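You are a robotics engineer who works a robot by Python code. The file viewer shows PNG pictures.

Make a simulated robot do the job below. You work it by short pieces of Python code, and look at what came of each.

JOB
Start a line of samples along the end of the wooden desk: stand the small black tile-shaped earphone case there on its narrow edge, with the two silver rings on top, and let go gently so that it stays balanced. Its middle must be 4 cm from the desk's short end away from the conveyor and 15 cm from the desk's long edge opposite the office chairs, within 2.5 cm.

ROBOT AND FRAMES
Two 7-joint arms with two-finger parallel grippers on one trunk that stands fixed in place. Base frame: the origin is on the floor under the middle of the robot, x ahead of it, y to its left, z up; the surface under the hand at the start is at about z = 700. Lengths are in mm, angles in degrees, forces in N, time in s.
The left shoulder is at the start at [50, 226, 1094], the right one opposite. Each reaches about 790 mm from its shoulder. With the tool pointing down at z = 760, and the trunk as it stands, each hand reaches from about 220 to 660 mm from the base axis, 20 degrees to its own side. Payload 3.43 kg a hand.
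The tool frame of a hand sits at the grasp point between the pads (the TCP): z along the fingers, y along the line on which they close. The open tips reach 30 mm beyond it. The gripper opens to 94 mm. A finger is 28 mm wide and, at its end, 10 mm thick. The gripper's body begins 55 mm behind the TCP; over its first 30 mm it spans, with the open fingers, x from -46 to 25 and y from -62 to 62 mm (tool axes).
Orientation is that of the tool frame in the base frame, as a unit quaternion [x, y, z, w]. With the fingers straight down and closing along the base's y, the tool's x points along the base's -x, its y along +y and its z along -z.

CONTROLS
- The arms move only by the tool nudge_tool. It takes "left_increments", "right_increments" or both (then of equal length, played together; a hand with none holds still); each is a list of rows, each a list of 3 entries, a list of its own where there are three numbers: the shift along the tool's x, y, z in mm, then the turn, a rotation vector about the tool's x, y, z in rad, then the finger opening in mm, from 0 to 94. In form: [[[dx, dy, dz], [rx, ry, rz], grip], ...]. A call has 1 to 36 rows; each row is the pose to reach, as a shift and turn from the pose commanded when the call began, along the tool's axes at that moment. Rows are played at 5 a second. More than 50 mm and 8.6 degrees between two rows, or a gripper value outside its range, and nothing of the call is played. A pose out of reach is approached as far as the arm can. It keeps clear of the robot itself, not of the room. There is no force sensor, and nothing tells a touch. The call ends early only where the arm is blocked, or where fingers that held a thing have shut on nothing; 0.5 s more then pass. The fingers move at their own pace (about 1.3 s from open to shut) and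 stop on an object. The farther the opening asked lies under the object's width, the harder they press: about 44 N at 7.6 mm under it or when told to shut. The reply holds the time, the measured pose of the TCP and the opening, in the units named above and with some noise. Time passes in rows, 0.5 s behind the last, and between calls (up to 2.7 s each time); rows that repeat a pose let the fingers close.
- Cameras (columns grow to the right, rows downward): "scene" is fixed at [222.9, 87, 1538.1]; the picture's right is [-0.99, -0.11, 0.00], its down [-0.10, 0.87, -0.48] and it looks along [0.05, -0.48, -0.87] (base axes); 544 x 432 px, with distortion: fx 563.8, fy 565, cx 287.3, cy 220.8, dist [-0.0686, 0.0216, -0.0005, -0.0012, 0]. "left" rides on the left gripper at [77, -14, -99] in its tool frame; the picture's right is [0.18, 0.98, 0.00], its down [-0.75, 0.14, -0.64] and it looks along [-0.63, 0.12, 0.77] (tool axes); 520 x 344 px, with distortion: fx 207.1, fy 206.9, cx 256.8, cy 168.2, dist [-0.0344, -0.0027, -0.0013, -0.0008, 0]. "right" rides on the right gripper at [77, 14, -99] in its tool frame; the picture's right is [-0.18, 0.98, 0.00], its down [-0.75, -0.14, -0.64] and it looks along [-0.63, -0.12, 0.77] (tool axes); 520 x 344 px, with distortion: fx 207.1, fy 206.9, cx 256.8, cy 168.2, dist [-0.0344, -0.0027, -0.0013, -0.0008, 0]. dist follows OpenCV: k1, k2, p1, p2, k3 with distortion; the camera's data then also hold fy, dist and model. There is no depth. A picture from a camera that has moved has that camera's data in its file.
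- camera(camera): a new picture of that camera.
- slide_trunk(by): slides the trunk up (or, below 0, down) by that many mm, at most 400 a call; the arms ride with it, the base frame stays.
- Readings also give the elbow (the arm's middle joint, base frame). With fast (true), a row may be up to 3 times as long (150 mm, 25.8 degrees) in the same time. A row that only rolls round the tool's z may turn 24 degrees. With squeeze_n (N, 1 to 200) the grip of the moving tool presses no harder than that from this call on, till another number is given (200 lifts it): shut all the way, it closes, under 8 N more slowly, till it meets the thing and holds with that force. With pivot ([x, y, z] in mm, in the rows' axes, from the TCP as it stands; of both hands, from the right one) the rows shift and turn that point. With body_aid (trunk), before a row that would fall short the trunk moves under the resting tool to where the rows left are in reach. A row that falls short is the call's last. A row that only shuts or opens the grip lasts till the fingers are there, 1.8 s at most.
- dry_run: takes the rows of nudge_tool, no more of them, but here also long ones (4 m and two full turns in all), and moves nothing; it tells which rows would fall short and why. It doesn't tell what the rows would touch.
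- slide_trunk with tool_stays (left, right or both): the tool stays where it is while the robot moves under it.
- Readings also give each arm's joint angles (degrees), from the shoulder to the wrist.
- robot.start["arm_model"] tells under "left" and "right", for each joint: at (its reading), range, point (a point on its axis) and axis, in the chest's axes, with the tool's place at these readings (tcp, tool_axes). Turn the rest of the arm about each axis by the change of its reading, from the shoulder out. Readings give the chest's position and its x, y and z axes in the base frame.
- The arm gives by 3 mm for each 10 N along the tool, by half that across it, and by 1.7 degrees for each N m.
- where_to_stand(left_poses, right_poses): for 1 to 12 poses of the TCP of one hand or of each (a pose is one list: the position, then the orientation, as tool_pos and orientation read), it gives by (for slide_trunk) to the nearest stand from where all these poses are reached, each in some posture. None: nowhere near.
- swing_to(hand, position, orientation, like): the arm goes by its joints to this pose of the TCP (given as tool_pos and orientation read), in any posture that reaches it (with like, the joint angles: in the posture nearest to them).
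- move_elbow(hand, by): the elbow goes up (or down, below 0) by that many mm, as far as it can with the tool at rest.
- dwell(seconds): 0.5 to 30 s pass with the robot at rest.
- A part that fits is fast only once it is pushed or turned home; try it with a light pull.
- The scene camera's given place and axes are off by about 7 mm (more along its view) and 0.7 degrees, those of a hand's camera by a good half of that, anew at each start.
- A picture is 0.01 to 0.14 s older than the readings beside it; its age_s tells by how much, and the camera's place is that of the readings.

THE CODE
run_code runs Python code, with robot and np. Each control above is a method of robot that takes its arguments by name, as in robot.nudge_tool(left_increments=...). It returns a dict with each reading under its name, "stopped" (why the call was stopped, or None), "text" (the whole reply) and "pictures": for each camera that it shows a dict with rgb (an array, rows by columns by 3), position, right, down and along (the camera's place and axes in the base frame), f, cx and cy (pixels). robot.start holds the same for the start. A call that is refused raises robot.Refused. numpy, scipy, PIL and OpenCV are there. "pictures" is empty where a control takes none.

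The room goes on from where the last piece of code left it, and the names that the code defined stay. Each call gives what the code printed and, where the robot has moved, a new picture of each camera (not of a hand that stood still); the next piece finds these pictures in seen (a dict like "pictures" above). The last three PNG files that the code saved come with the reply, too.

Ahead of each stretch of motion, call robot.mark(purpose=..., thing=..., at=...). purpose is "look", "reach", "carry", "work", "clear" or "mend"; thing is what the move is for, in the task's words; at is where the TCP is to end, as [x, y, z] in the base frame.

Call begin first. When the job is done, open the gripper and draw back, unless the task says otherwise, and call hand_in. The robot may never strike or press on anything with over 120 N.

Request:
begin()

```text
The code runs in /workdir/runs/start0.
clock: 0.0
left_tool_pos: [453.0, -52.7, 1022.3]
left_orientation: [0.0, 1.0, 0.001, 0.0]
left_opening: 93.9
left_joint angles: [102.4, 2.2, -84.3, 73.3, -79.7, 99.3, -107.4]
left_elbow: [345.8, 217.2, 1163.1]
right_tool_pos: [307.1, -450.0, 970.6]
right_orientation: [0.0, 1.0, 0.0, -0.001]
right_opening: 94.2
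right_joint angles: [-15.3, 77.2, 37.8, 116.9, 88.5, -115.2, 20.7]
right_elbow: [50.2, -523.9, 1033.9]
trunk travel left (down, up): [-121.0, 146.0]
chest position: [-0.5, -0.9, 1093.7]
chest axes: [[1.0, 0.0, 0.0], [0.0, 1.0, 0.0], [0.0, 0.0, 1.0]]
at 0 s; pictures: scene, right, left
```

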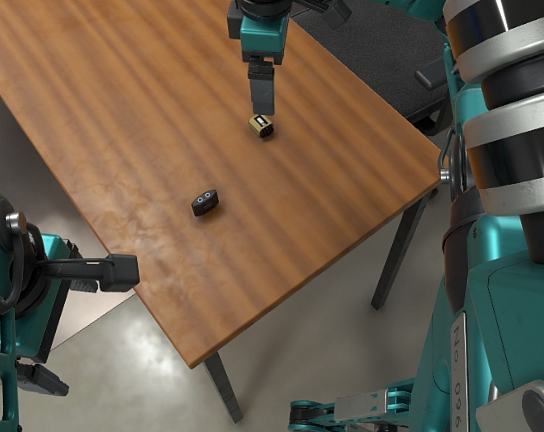

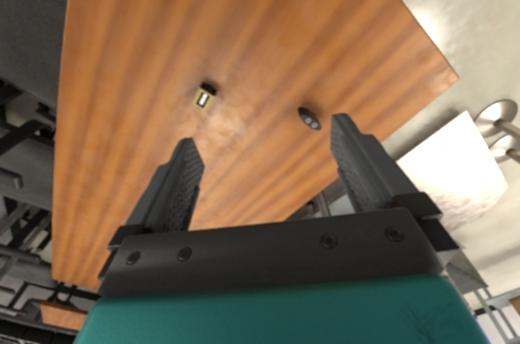

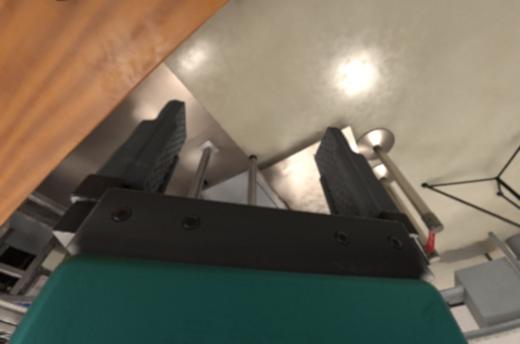

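```python
import cv2, numpy as np
from PIL import Image
S=robot.start
print(S.keys())
for k,v in S['pictures'].items():
    print(k,{a:(b if a!='rgb' else b.shape) for a,b in v.items()})
print(S['arm_model'])
def save(img,name,sc=2,box=None):
    if box is not None: img=img[box[1]:box[3],box[0]:box[2]]
    Image.fromarray(cv2.resize(np.asarray(img,dtype=np.uint8),None,fx=sc,fy=sc,interpolation=cv2.INTER_CUBIC)).save(name)
P=S['pictures']
save(P['scene']['rgb'],'s.png',2.5)
save(P['right']['rgb'],'r.png',2.5)
save(P['left']['rgb'],'l.png',2.5)
```

```text
dict_keys(['stopped', 'text', 'clock', 'left_tool_pos', 'left_orientation', 'left_opening', 'left_joint angles', 'left_elbow', 'right_tool_pos', 'right_orientation', 'right_opening', 'right_joint angles', 'right_elbow', 'trunk travel left (down, up)', 'chest position', 'chest axes', 'pictures', 'arm_model'])
scene {'position': array([ 222.9,   87. , 1538.1]), 'right': array([-0.9936, -0.1132,  0.    ]), 'down': array([-0.099 ,  0.8692, -0.4844]), 'along': array([ 0.0548, -0.4813, -0.8748]), 'f': 563.8, 'cx': 287.3, 'cy': 220.8, 'fy': 565.0, 'dist': array([-0.0686,  0.0216, -0.0005, -0.0012,  0.    ]), 'model': 'radial', 'age_s': 0.075, 'rgb': (432, 544, 3)}
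right {'position': array([ 229.8, -433.8, 1071.2]), 'right': array([1.831e-01, 9.831e-01, 2.000e-04]), 'down': array([ 0.7541, -0.1407,  0.6415]), 'along': array([ 0.6306, -0.1173, -0.7672]), 'f': 207.1, 'cx': 256.8, 'cy': 168.2, 'fy': 206.9, 'dist': array([-0.0344, -0.0027, -0.0013, -0.0008,  0.    ]), 'model': 'radial', 'age_s': 0.044, 'rgb': (344, 520, 3)}
left {'position': array([ 374.3,  -66.5, 1121.3]), 'right': array([-0.1881,  0.9821, -0.0016]), 'down': array([0.752 , 0.1451, 0.6429]), 'along': array([ 0.6317,  0.1198, -0.7659]), 'f': 207.1, 'cx': 256.8, 'cy': 168.2, 'fy': 206.9, 'dist': array([-0.0344, -0.0027, -0.0013, -0.0008,  0.    ]), 'model': 'radial', 'age_s': 0.043, 'rgb': (344, 520, 3)}
{'left': {'at': [102.41, 2.18, -84.35, 73.26, -79.75, 99.31, -107.44], 'range': [[-66.0, 170.0], [-23.0, 147.0], [-147.0, 147.0], [2.0, 144.0], [-164.0, 164.0], [-115.0, 115.0], [-172.0, 172.0]], 'point': [[50.0, 161.2, 0.0], [50.0, 225.6, 0.0], [138.9, 229.1, 19.6], [346.8, 217.3, 67.3], [393.3, 135.2, 86.1], [452.5, -53.0, 118.4], [452.5, -53.0, 63.4]], 'axis': [[0.0, -1.0, 0.0], [-0.215, 0.0, 0.9766], [-0.9759, -0.038, -0.2148], [0.2176, -0.0984, -0.9711], [-0.2961, 0.9413, -0.1618], [0.9539, 0.3001, 0.0], [0.0, 0.0, 1.0]], 'slides': [False, False, False, False, False, False, False], 'tcp': [452.5, -53.0, -71.6], 'tool_axes': [[-1.0, -0.0003, 0.0], [-0.0003, 1.0, 0.0], [0.0, 0.0, -1.0]]}, 'right': {'at': [-15.28, 77.18, 37.8, 116.88, 88.48, -115.17, 20.65], 'range': [[-66.0, 170.0], [-23.0, 147.0], [-147.0, 147.0], [2.0, 144.0], [-164.0, 164.0], [-115.0, 115.0], [-172.0, 172.0]], 'point': [[50.0, -161.2, 0.0], [50.0, -225.6, 0.0], [44.7, -314.5, -19.5], [50.6, -524.6, -57.7], [137.6, -513.1, -18.1], [306.9, -449.3, 66.9], [306.8, -449.2, 11.9]], 'axis': [[0.0, -1.0, 0.0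], [-0.9647, 0.0, 0.2635], [-0.0585, -0.9751, -0.2141], [-0.3883, -0.1754, 0.9047], [0.8468, 0.3195, 0.4253], [0.3532, -0.9355, -0.0004], [-0.0001, 0.0004, -1.0]], 'slides': [False, False, False, False, False, False, False], 'tcp': [306.8, -449.2, -123.1], 'tool_axes': [[-1.0, -0.0006, 0.0001], [-0.0006, 1.0, 0.0004], [-0.0001, 0.0004, -1.0]]}}
at 0 s; pictures: s.png, r.png, l.png
```

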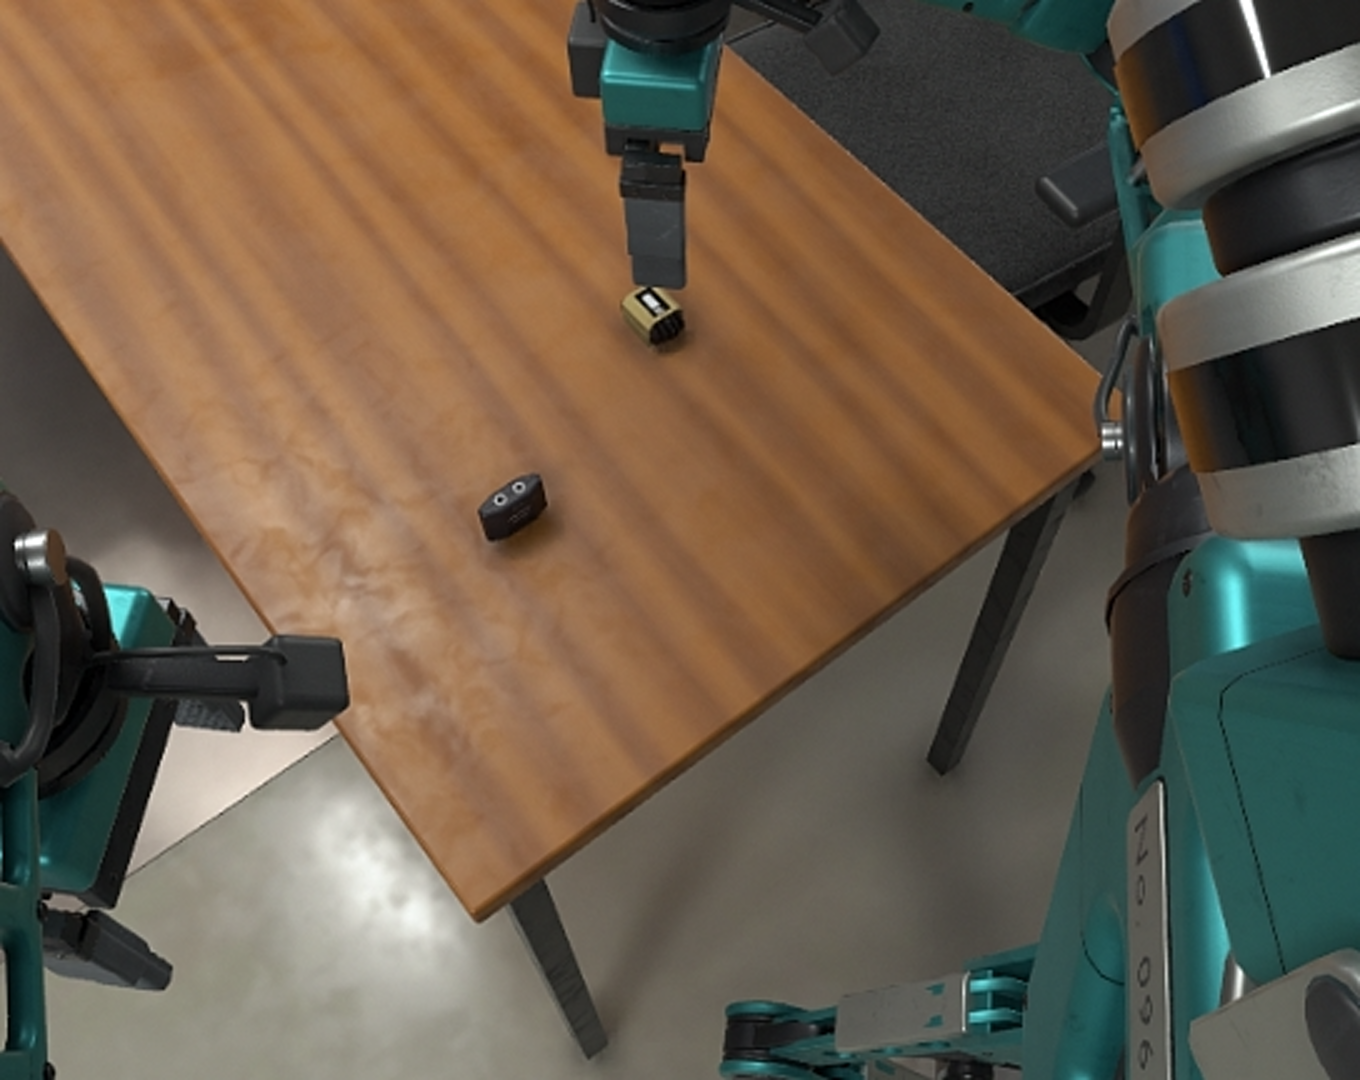

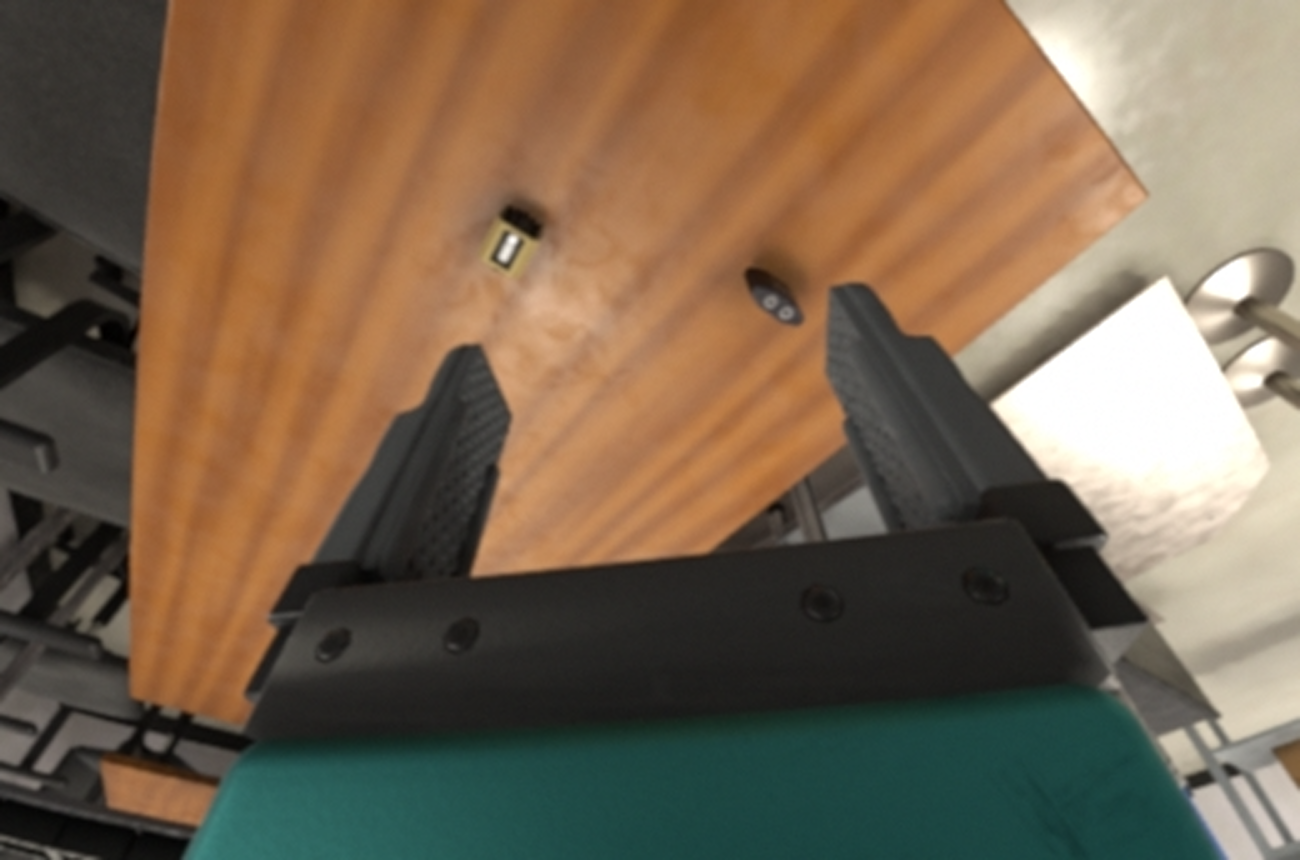

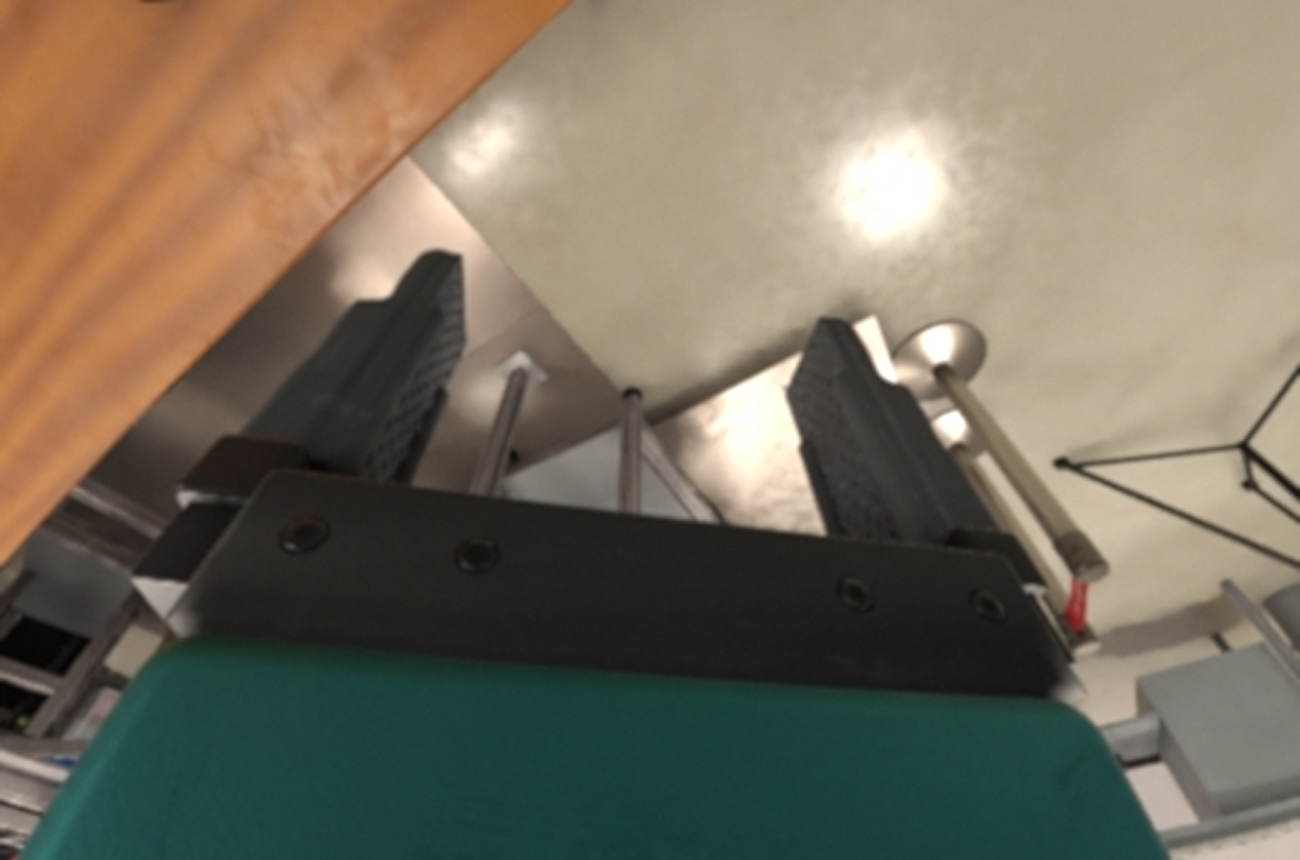

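```python
def ray(c,u,v):
    K=np.array([[c['f'],0,c['cx']],[0,c['fy'],c['cy']],[0,0,1.]])
    p=cv2.undistortPoints(np.array([[[u,v]]],float),K,np.array(c['dist']))[0,0]
    d=np.array(c['right'])*p[0]+np.array(c['down'])*p[1]+np.array(c['along'])
    return np.array(c['position'],float),d/np.linalg.norm(d)
def onz(c,u,v,z):
    o,d=ray(c,u,v); return o+d*(z-o[2])/d[2]
def proj(c,p):
    q=np.atleast_2d(p)-c['position']
    X=np.stack([q@c['right'],q@c['down'],q@c['along']],1)
    K=np.array([[c['f'],0,c['cx']],[0,c['fy'],c['cy']],[0,0,1.]])
    return cv2.projectPoints(X,np.zeros(3),np.zeros(3),K,np.array(c['dist']))[0][:,0]
def tri(obs):
    A=np.zeros((3,3));b=np.zeros(3);rs=[]
    for c,u,v in obs:
        o,d=ray(c,u,v);M=np.eye(3)-np.outer(d,d);A+=M;b+=M@o;rs.append((o,M))
    p=np.linalg.solve(A,b)
    return p,[float(np.linalg.norm(M@(p-o))) for o,M in rs]
def avg(name,n=6):
    ims=[robot.camera(camera=name)['pictures'][name] for i in range(n)]
    c=dict(ims[0]); c['rgb']=np.mean([i['rgb'] for i in ims],0).round().astype(np.uint8)
    for k in ['position','right','down','along']: c[k]=np.mean([i[k] for i in ims],0)
    return c
s0=avg('scene');r0=avg('right');l0=avg('left')
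save(s0['rgb'],'s.png',14,(175,175,240,230))
save(r0['rgb'],'r.png',16,(285,95,335,145))
save(r0['rgb'],'l.png',6,(0,200,160,344))
print(r0['position'],l0['position'])
```

```text
[ 229.8 -433.8 1071.2] [ 374.3  -66.5 1121.3]
at 0 s; pictures: s.png, r.png, l.png
```

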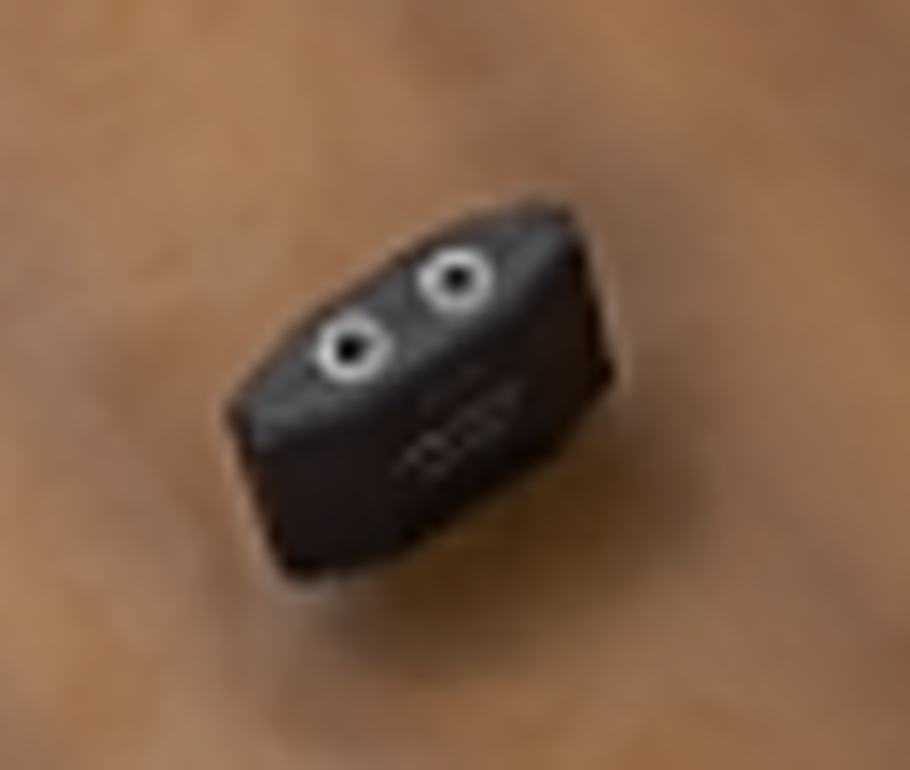

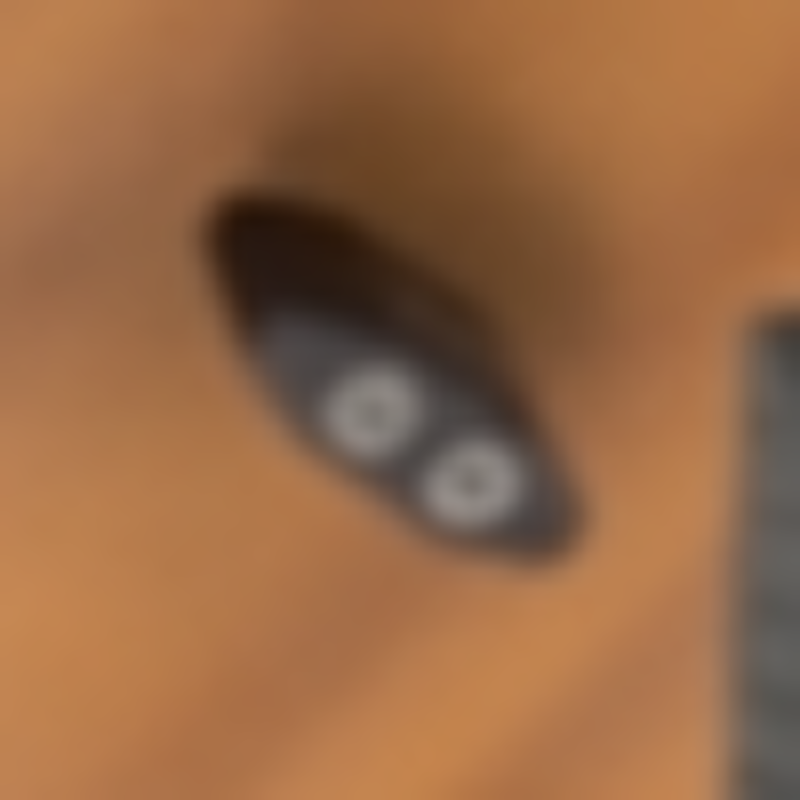

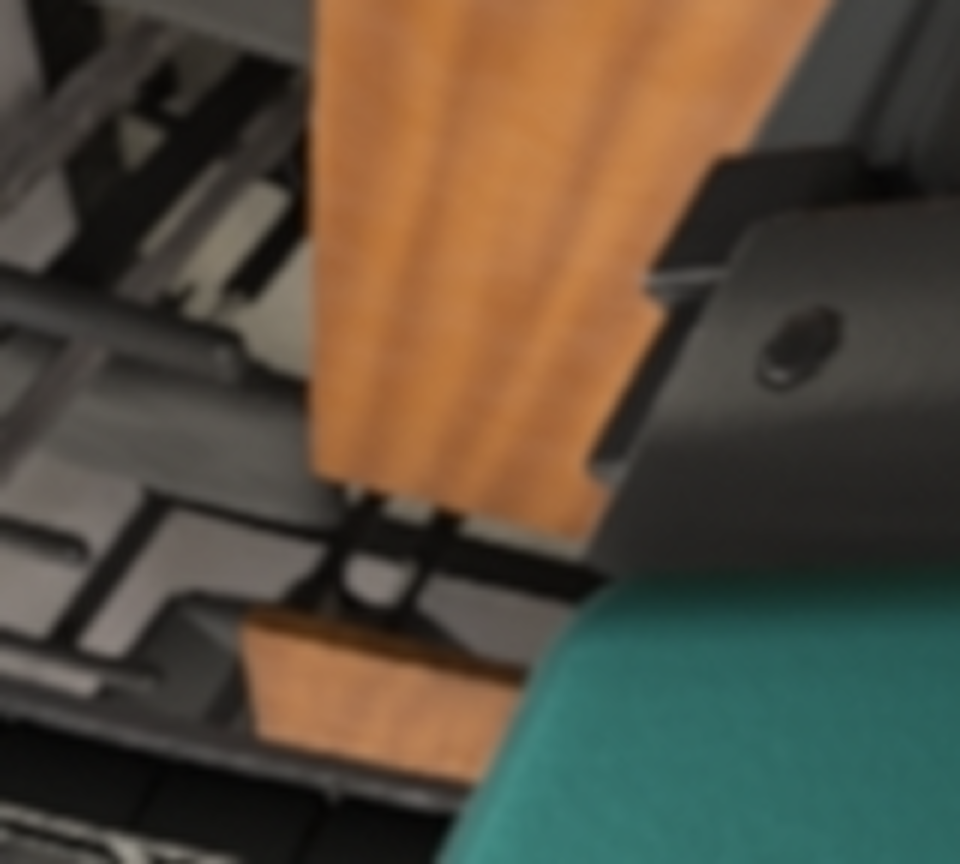

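```python
def px(box,sc,x,y): return (box[0]+(x+.5)/sc-.5, box[1]+(y+.5)/sc-.5)
sA=px((175,175),14,351,347); sB=px((175,175),14,456,278)
rA=px((285,95),16,471,482); rB=px((285,95),16,374,409)
for s,r in [(sA,rA),(sB,rB)]:
    print(tri([(s0,*s),(r0,*r)]))
save(s0['rgb'],'s.png',14,(165,335,225,385))
save(r0['rgb'],'r.png',14,(425,50,485,100))
print(tri([(s0,191,367),(r0,459,77.5)]))
print(tri([(s0,*px((0,0),2.5,653,301)),(r0,*px((0,0),2.5,508,248))]))
for z in [700,720,740]:
    print(z,onz(s0,191,367,z),onz(r0,459,77.5,z),onz(r0,52,278,z))
g=(255*(r0['rgb']/255.)**0.5).astype(np.uint8)
save(g,'l.png',2.5)
```

```text
(array([ 417.22600961, -368.61585146,  750.71605048]), [1.888421368615237, 1.8884213686152367])
(array([ 406.44855458, -378.83676318,  751.35640262]), [2.0414711702121373, 2.041471170212205])
(array([ 389.3444217 , -108.13585543,  709.95181051]), [1.2350526671387887, 1.2350526671388617])
(array([ 339.42089152, -541.42604325,  751.20248691]), [2.543424682771878, 2.5434246827719447])
700 [ 390.09864773 -110.15436164  700.        ] [395.07879571 -99.15286947 700.        ] [ 1018.57688493 -1550.0558722    700.        ]
720 [ 386.10870267 -105.44956838  720.        ] [ 386.17368818 -117.18342607  720.        ] [  976.07813036 -1489.91277564   720.        ]
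740 [ 382.11875761 -100.74477512  740.        ] [ 377.26858065 -135.21398267  740.        ] [  933.57937578 -1429.76967907   740.        ]
at 0 s; pictures: s.png, r.png, l.png
```

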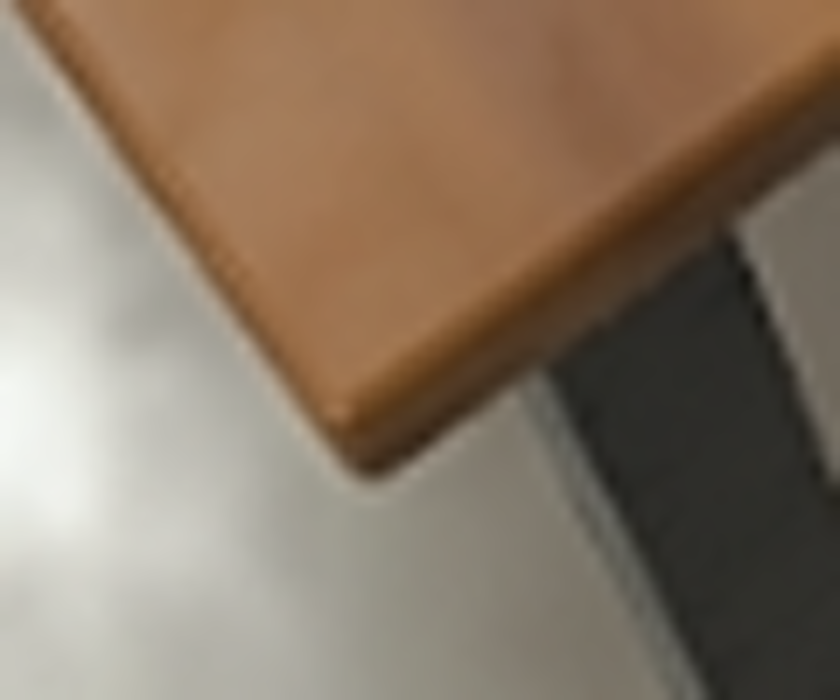

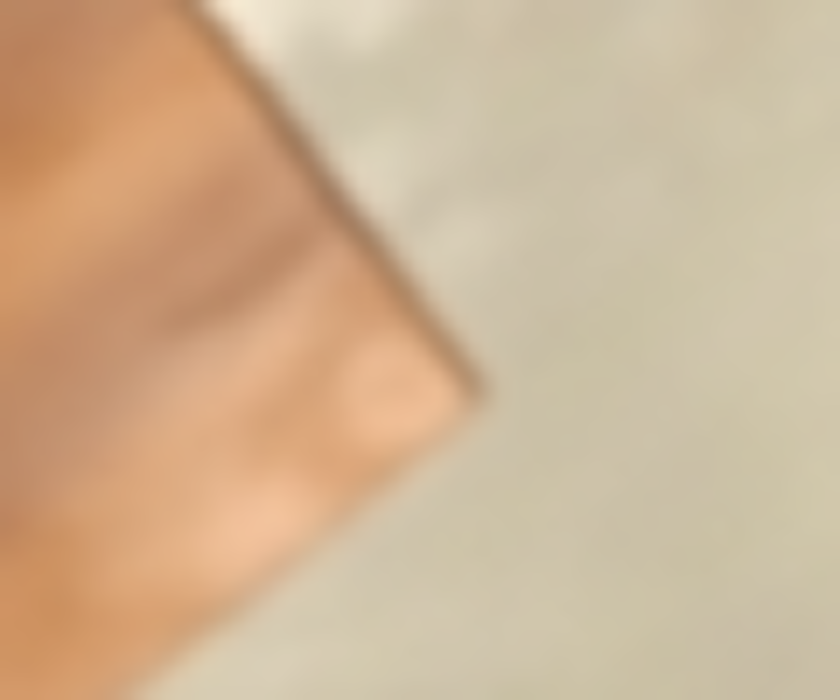

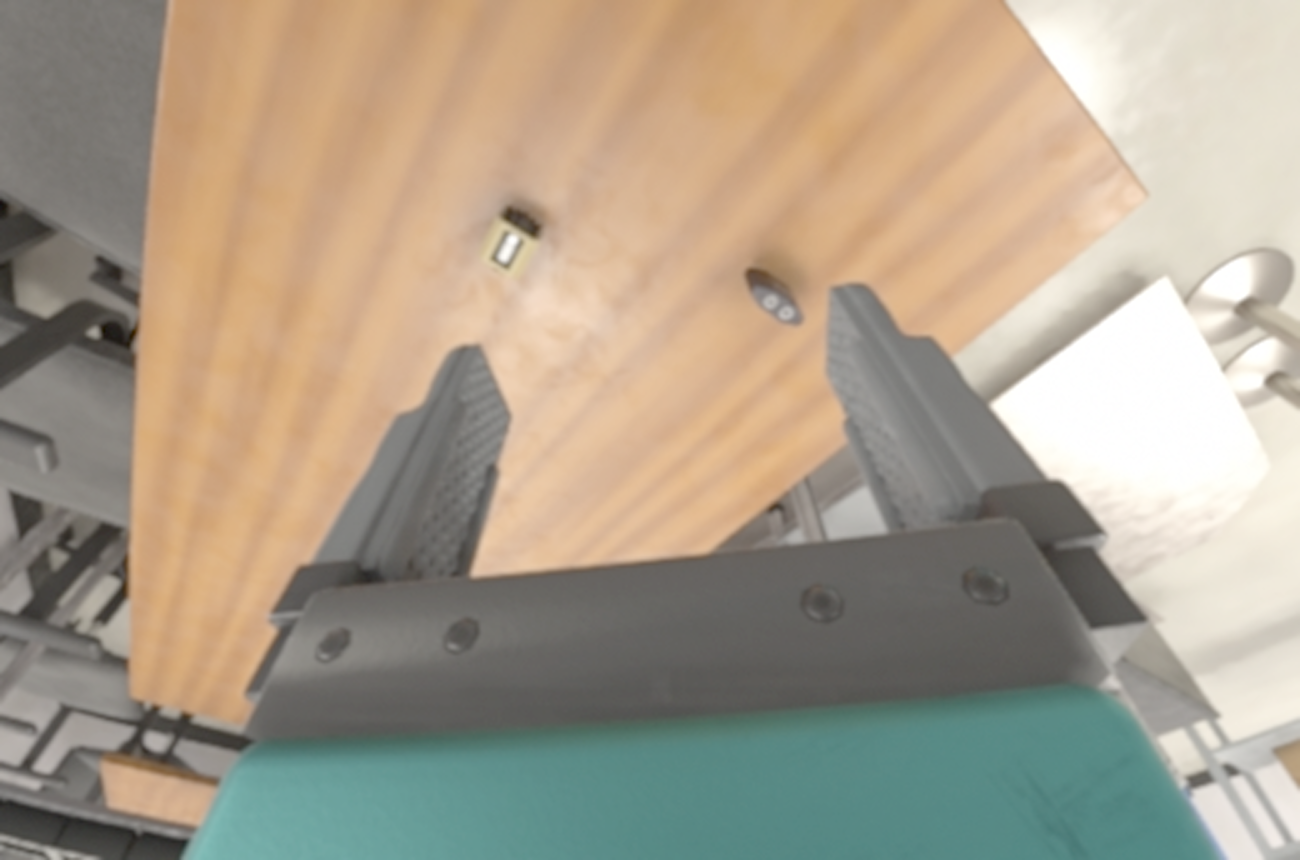

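```python
def view(c,az,el,f=500,W=1200,H=800,gam=0.6):
    az,el=np.radians([az,el])
    a=np.array([np.cos(az)*np.cos(el),np.sin(az)*np.cos(el),np.sin(el)])
    r=np.array([np.sin(az),-np.cos(az),0]);d=np.cross(a,r)
    u,v=np.meshgrid(np.arange(W)-W/2,np.arange(H)-H/2)
    D=a+u[...,None]/f*r+v[...,None]/f*d
    D=D.reshape(-1,3)
    uv=proj(c,c['position']+D*1000)
    cz=(D@c['along'])/np.linalg.norm(D,axis=1)
    uv[cz<0.45]=-100
    uv=uv.reshape(H,W,2).astype(np.float32)
    im=cv2.remap(c['rgb'],uv[...,0],uv[...,1],cv2.INTER_CUBIC)
    return (255*(im/255.)**gam).astype(np.uint8)
save(view(r0,-55,-20,f=1200),'s.png',1)
save(view(r0,35,-20,f=900),'r.png',1)
save(view(l0,10,-35,f=380),'l.png',1)
from scipy.ndimage import map_coordinates
def edgepts(c,p0,p1,n=15,w=6):
    im=c['rgb'].astype(float); f=(im[...,0]-im[...,2])
    p0=np.array(p0,float);p1=np.array(p1,float);t=(p1-p0)/np.linalg.norm(p1-p0);nn=np.array([-t[1],t[0]])
    out=[];s=np.arange(-w,w+.01,.1)
    for a in np.linspace(0,1,n):
        p=p0+a*(p1-p0);q=p+s[:,None]*nn
        val=map_coordinates(f,[q[:,1],q[:,0]],order=1,mode='nearest')
        g=np.abs(np.convolve(np.gradient(val),np.ones(11)/11,'same'))
        out.append(q[np.argmax(g)])
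    return np.array(out)
def line(c,pts,z):
    W=np.array([onz(c,*p,z)[:2] for p in pts]);m=W.mean(0);_,_,V=np.linalg.svd(W-m)
    return m,V[0],np.std((W-m)@V[1])
def inter(a,b):
    t=np.linalg.solve(np.array([a[1],-b[1]]).T,b[0]-a[0]);return a[0]+t[0]*a[1]
E={'s_long':(s0,np.vstack([edgepts(s0,(3,101),(100,242)),edgepts(s0,(140,298),(185,361))])),
's_short':(s0,edgepts(s0,(198,361),(432,184))),
's_chair':(s0,edgepts(s0,(298,24),(436,147))),
'r_long':(r0,np.vstack([edgepts(r0,(454,82),(386,140)),edgepts(r0,(334,181),(292,215))])),
'r_short':(r0,edgepts(r0,(404,3),(454,71))),
'r_chair':(r0,edgepts(r0,(67,5),(53,200))),
'l_long':(l0,edgepts(l0,(222,4),(5,218),w=10))}
for z in [700,705,710,715]:
    L={k:line(c,p,z) for k,(c,p) in E.items()}
    print(z)
    for k,l in L.items():
        t=l[1]*np.sign(l[1][0]);n=np.array([-t[1],t[0]])
        print('  ',k,round(np.degrees(np.arctan2(t[1],t[0])),2),'off',round((l[0]-[400,-250])@n,1),round(l[2],2))
    print('  corner',inter(L['s_long'],L['s_short']),inter(L['r_long'],L['r_short']))
```

```text
700
   s_long -45.03 off 94.9 0.21
   s_short 45.11 off 103.0 0.26
   s_chair -45.1 off -488.7 0.27
   r_long -44.96 off 104.1 0.67
   r_short 45.03 off 110.3 0.41
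   r_chair -45.23 off -478.9 0.37
   l_long -44.66 off 88.1 0.48
  corner [ 394.19773973 -109.92328067] [395.52268351 -98.40950078]
705
   s_long -45.03 off 95.0 0.21
   s_short 45.11 off 104.5 0.26
   s_chair -45.1 off -485.2 0.26
   r_long -44.96 off 99.3 0.66
   r_short 45.03 off 108.7 0.4
   r_chair -45.23 off -475.8 0.36
   l_long -44.66 off 88.4 0.48
  corner [ 393.17579879 -108.74846095] [ 393.29042753 -102.92715298]
710
   s_long -45.03 off 95.1 0.21
   s_short 45.11 off 106.1 0.26
   s_chair -45.1 off -481.6 0.26
   r_long -44.96 off 94.6 0.65
   r_short 45.03 off 107.1 0.4
   r_chair -45.23 off -472.7 0.36
   l_long -44.66 off 88.7 0.47
  corner [ 392.15385786 -107.57364124] [ 391.05817156 -107.44480518]
715
   s_long -45.03 off 95.2 0.21
   s_short 45.11 off 107.6 0.25
   s_chair -45.1 off -478.0 0.26
   r_long -44.96 off 89.8 0.64
   r_short 45.03 off 105.5 0.39
   r_chair -45.23 off -469.7 0.35
   l_long -44.66 off 89.0 0.47
  corner [ 391.13191692 -106.39882152] [ 388.82591559 -111.96245738]
at 0 s; pictures: s.png, r.png, l.png
```

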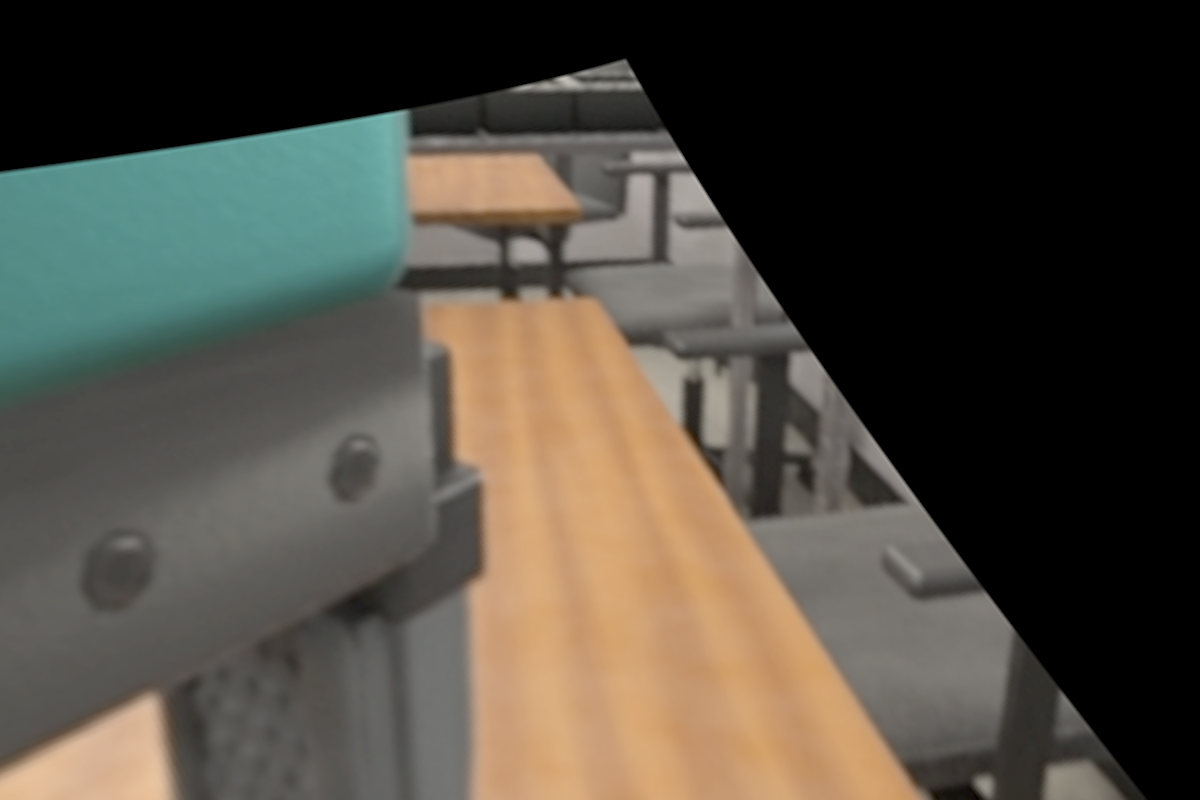

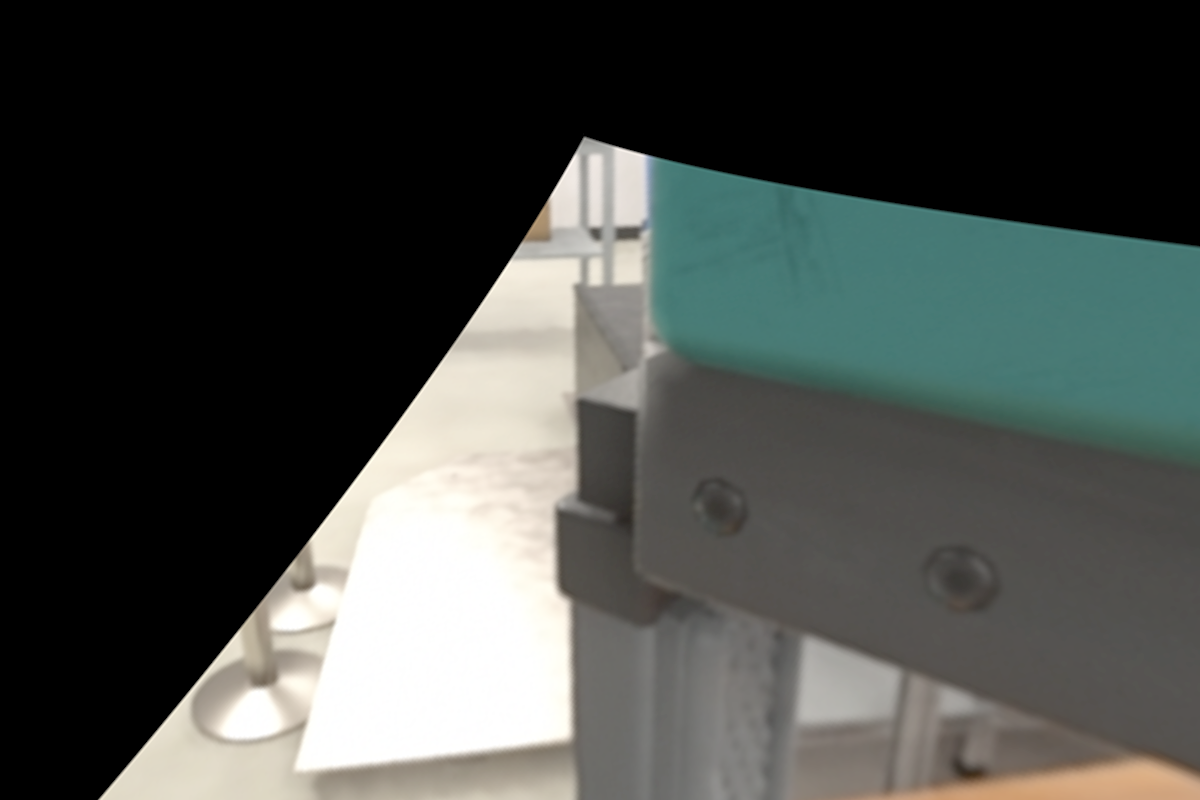

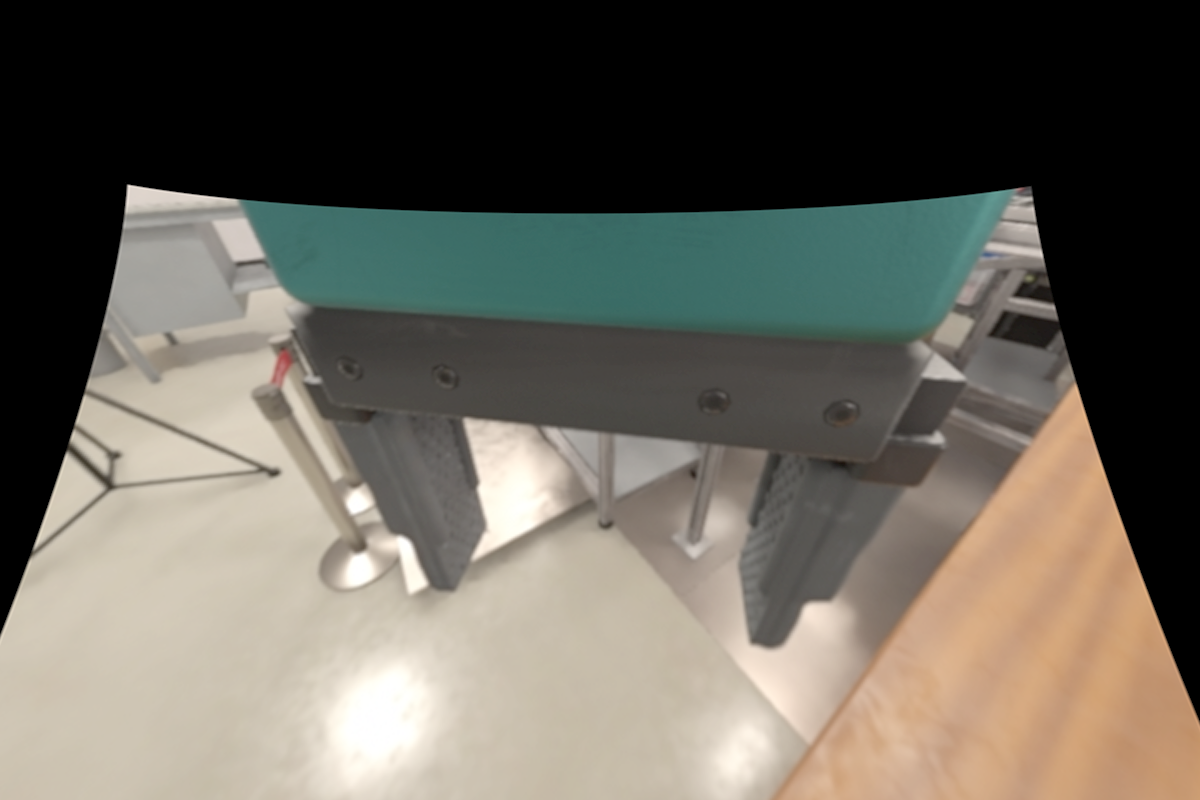

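```python
from scipy.spatial.transform import Rotation as Rot
R0=Rot.from_quat([0,1,0,0])
def Ryaw(a): return Rot.from_euler('z',a,degrees=True)*R0
cmd={'p':np.array(S['right_tool_pos'],float),'R':R0}
def rows_for(poses):
    return [[list(map(float,cmd['R'].inv().apply(np.array(p)-cmd['p']))),list(map(float,(cmd['R'].inv()*R).as_rotvec())),float(g)] for p,R,g in poses]
def go(poses,**kw):
    r=robot.nudge_tool(right_increments=rows_for(poses),**kw)
    if not r['stopped']: cmd['p']=np.array(poses[-1][0],float);cmd['R']=poses[-1][1]
    print(r['text']);return r
def ease(t): return t*t*(3-2*t)
def bez(pts,t):
    pts=[np.array(p,float) for p in pts]
    while len(pts)>1: pts=[a+(b-a)*t for a,b in zip(pts[:-1],pts[1:])]
    return pts[0]
pre=np.array([412,-373,805.])
n=11
path=[(bez([cmd['p'],[412,-373,900],pre],ease(i/n)),Ryaw(44*ease(i/n)),94-44*min(1,i/8)) for i in range(1,n+1)]
print(robot.dry_run(right_increments=rows_for(path+[([412,-373,742],Ryaw(44),50),([412,-373,780],Ryaw(44),50),([314,-241,780],Ryaw(45),50),([314,-241,742],Ryaw(45),50)]))['text'])
```

```text
every row is in reach
at 0 s; pictures: scene
```

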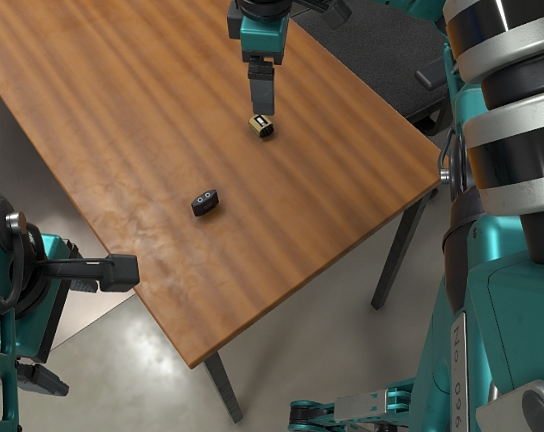

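```python
robot.mark(purpose='reach',thing='black earphone case',at=[412,-373,805])
r=go(path)
s1=avg('scene');r1=avg('right')
save(s1['rgb'],'s.png',6,(140,110,290,240))
save(r1['rgb'],'r.png',5,(160,60,360,230))
```

```text
clock: 2.6
left_tool_pos: [452.9, -52.8, 1022.3]
left_orientation: [0.0, 1.0, 0.001, 0.0]
left_opening: 93.9
left_joint angles: [102.3, 2.2, -84.4, 73.3, -79.8, 99.2, -107.4]
left_elbow: [345.8, 217.2, 1163.1]
right_tool_pos: [411.8, -371.9, 804.5]
right_orientation: [-0.375, 0.927, -0.002, 0.0]
right_opening: 50.1
right_joint angles: [-57.3, 121.5, 26.1, 103.3, 100.3, -52.9, -12.0]
right_elbow: [198.3, -479.2, 1168.5]
right joints allow a turn about the tool's z of: [200.0, -160.0]
trunk travel left (down, up): [-121.0, 146.0]
chest position: [0.2, -0.1, 1095.1]
chest axes: [[1.0, 0.0, 0.0], [0.0, 1.0, 0.0], [0.0, 0.0, 1.0]]
at 3 s; pictures: scene, right, s.png, r.png
```

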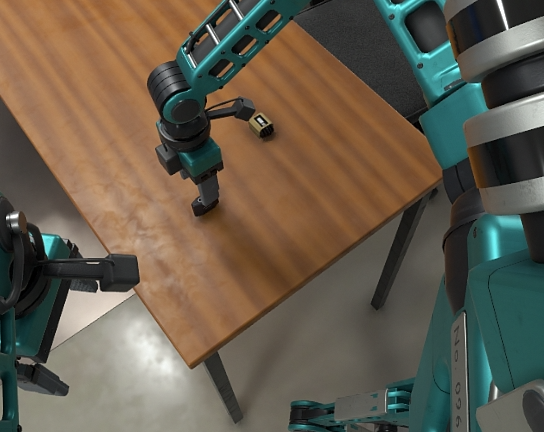

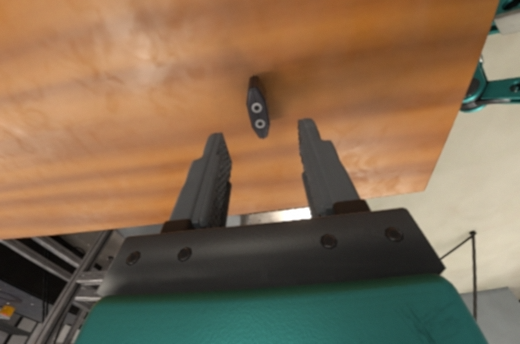

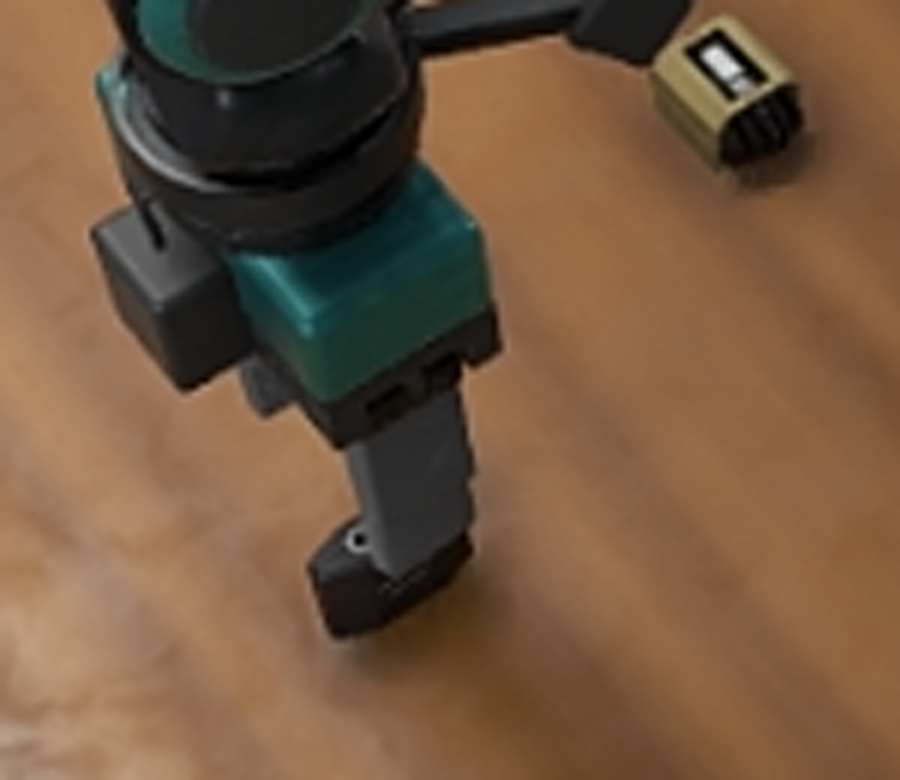

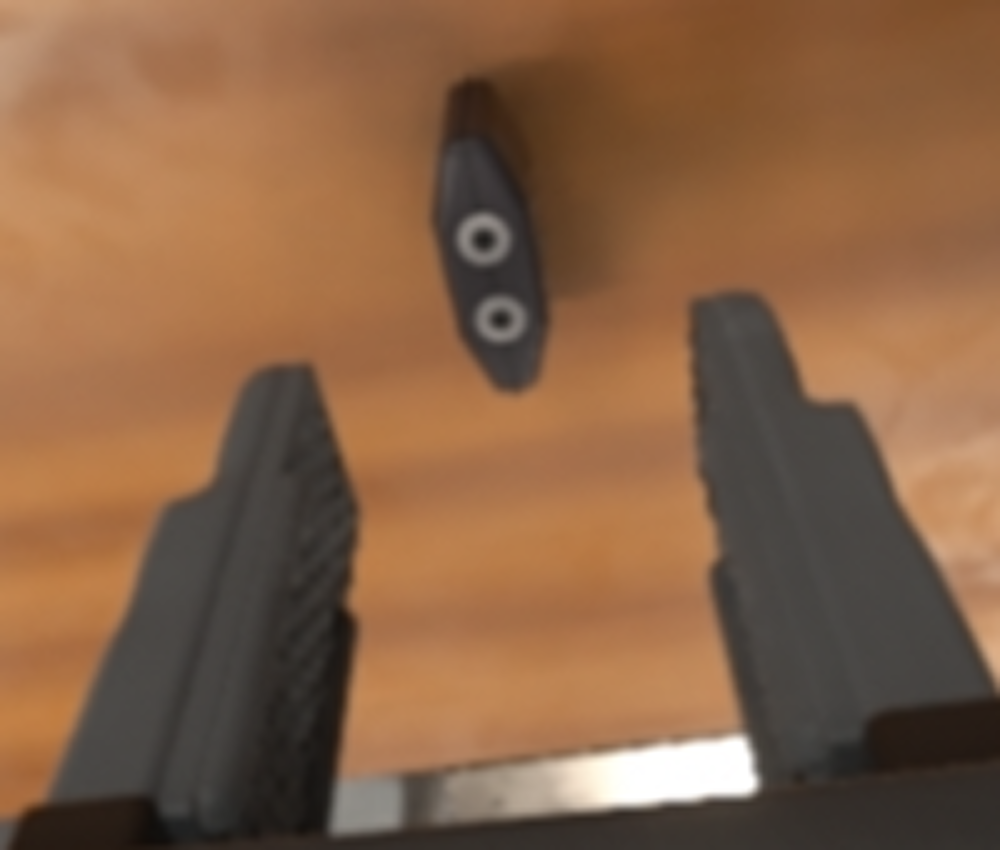

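```python
from scipy.optimize import least_squares
r1B=px((160,60),5,484,239); r1A=px((160,60),5,501,319)
print(tri([(r0,*rA),(r1,*r1A)]),tri([(r0,*rB),(r1,*r1B)]))
print(tri([(s0,*sA),(r1,*r1A)]),tri([(s0,*sB),(r1,*r1B)]))
E['r1_long']=(r1,np.vstack([edgepts(r1,(10,238),(155,224),w=5),edgepts(r1,(372,199),(420,192),n=6,w=5)]))
E['r1_short']=(r1,np.vstack([edgepts(r1,(428,184),(456,118),n=10),edgepts(r1,(484,46),(489,34),n=3)]))
T1p=np.array(r['right_tool_pos']);T1R=Rot.from_quat(r['right_orientation'])
T0p=np.array(S['right_tool_pos']);T0R=Rot.from_quat(S['right_orientation'])
def corr(c,x):
    M=np.array([c['right'],c['down'],c['along']]).T
    M2=M@Rot.from_rotvec(np.radians(x[3:6])).as_matrix()
    d=dict(c);d['position']=c['position']+M@x[:3];d['right'],d['down'],d['along']=M2.T
    return d
tipL1=px((160,60),5,312,364);tipR1=px((160,60),5,691,299)
tipL0=px((0,0),2.5,481,344);tipR0=px((0,0),2.5,831,286)
yS=px((0,0),2.5,653,301);yR=px((0,0),2.5,508,248)
def res(x):
    xs,xr,xl=x[0:6],x[6:12],x[12:18]
    z,a,cx,cy,w=x[18:23];A=x[23:26];B=np.r_[x[26:28],x[25]];tx,tz,dg=x[28:31]
    e1=np.array([np.cos(np.radians(a)),np.sin(np.radians(a))]);e2=np.array([e1[1],-e1[0]])
    o=list(xs/[4,4,7,.45,.45,.45])+list(xr/[2.3,2.3,4,.25,.25,.25])+list(xl/[2.3,2.3,4,.25,.25,.25])
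    for k,(c,pts) in E.items():
        cc=corr(c,{'s':xs,'r':xr,'l':xl}[k[0]])
        W=np.array([onz(cc,*p,z-1.5)[:2] for p in pts])-[cx,cy]
        d=W@e1 if 'short' in k else (W@e2 if 'long' in k else W@e2-w)
        o+=list(d/(1.0*np.sqrt(len(d)/2)))
    for c,xx,pa,pb in [(s0,xs,sA,sB),(r0,xr,rA,rB),(r1,xr,r1A,r1B)]:
        o+=list(((proj(corr(c,xx),np.array([A,B]))-[pa,pb])/.4).ravel())
    for c,Tp,TR,g,pl,pr in [(r0,T0p,T0R,94,tipL0,tipR0),(r1,T1p,T1R,50,tipL1,tipR1)]:
        o+=list(((proj(corr(c,xr),Tp+TR.apply([[tx,-g/2-dg,tz],[tx,g/2+dg,tz]]))-[pl,pr])/.8).ravel())
    o+=[(tx-11)/4,(tz-30)/1.5,dg/1]
    o+=[tri([(corr(s0,xs),*yS),(corr(r0,xr),*yR)])[1][0]/1.0]
    return np.array(o)
x0=np.r_[np.zeros(18),708,-45,392,-107,575,417,-368,750,406,-379,12,30,0]
sol=least_squares(res,x0);x=sol.x
np.set_printoptions(precision=2,suppress=True)
sd=np.sqrt(np.diag(np.linalg.inv(sol.jac.T@sol.jac)))
print(sol.cost,x[:18].reshape(3,6),x[18:],sd[18:],sep='\n')
A=x[23:26];B=np.r_[x[26:28],x[25]];C=(A+B)/2
print(C,np.degrees(np.arctan2(*(A-B)[1::-1])),T1R.inv().apply(C-T1p))
c1=corr(r1,x[6:12])
for p in [(466,137),(516,392),(436,225),(549,315),(524,205),(460,330)]:
    print(p,T1R.inv().apply(onz(c1,*px((160,60),5,*p),C[2]-2)-T1p))
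print(T1R.inv().apply(onz(c1,*px((160,60),5,470,78),x[18])-T1p))
save(r1['rgb'],'r.png',12,(225,65,295,145))
```

```text
(array([ 408.69745002, -371.14839001,  760.34474801]), [1.2537146893226665, 1.253714689322625]) (array([ 398.81701329, -380.69925326,  760.59711724]), [0.855222459852425, 0.8552224598525484])
(array([ 416.07750211, -369.26929502,  749.33865465]), [3.2537506976972517, 3.2537506976972614]) (array([ 405.39418355, -379.42936715,  750.61694914]), [3.116841903896988, 3.116841903897194])
20.288946765828776
[[ 0.7   1.27  2.5  -0.25  0.11 -0.04]
 [-3.97 -2.28  1.92  0.16 -0.18 -0.28]
 [ 1.63  1.73  5.05 -0.21 -0.03  0.24]]
[ 699.54  -44.99  391.11 -106.63  581.19  417.9  -371.09  738.02  407.33
 -381.55   12.03   28.9     1.13]
[2.53 0.17 0.96 1.79 2.8  0.95 0.76 2.87 0.89 0.71 1.33 1.38 0.56]
[ 412.62 -376.32  738.02] 44.71031613771558 [ 2.39 -3.5  66.49]
(466, 137) [25.88 -3.4  68.53]
(516, 392) [-21.25  -3.43  68.46]
(436, 225) [ 12.7  -11.09  68.54]
(549, 315) [-6.85  4.84 68.45]
(524, 205) [13.44  3.74 68.48]
(460, 330) [ -6.93 -11.05  68.51]
[ 24.64  -3.65 105.01]
at 3 s; pictures: r.png
```

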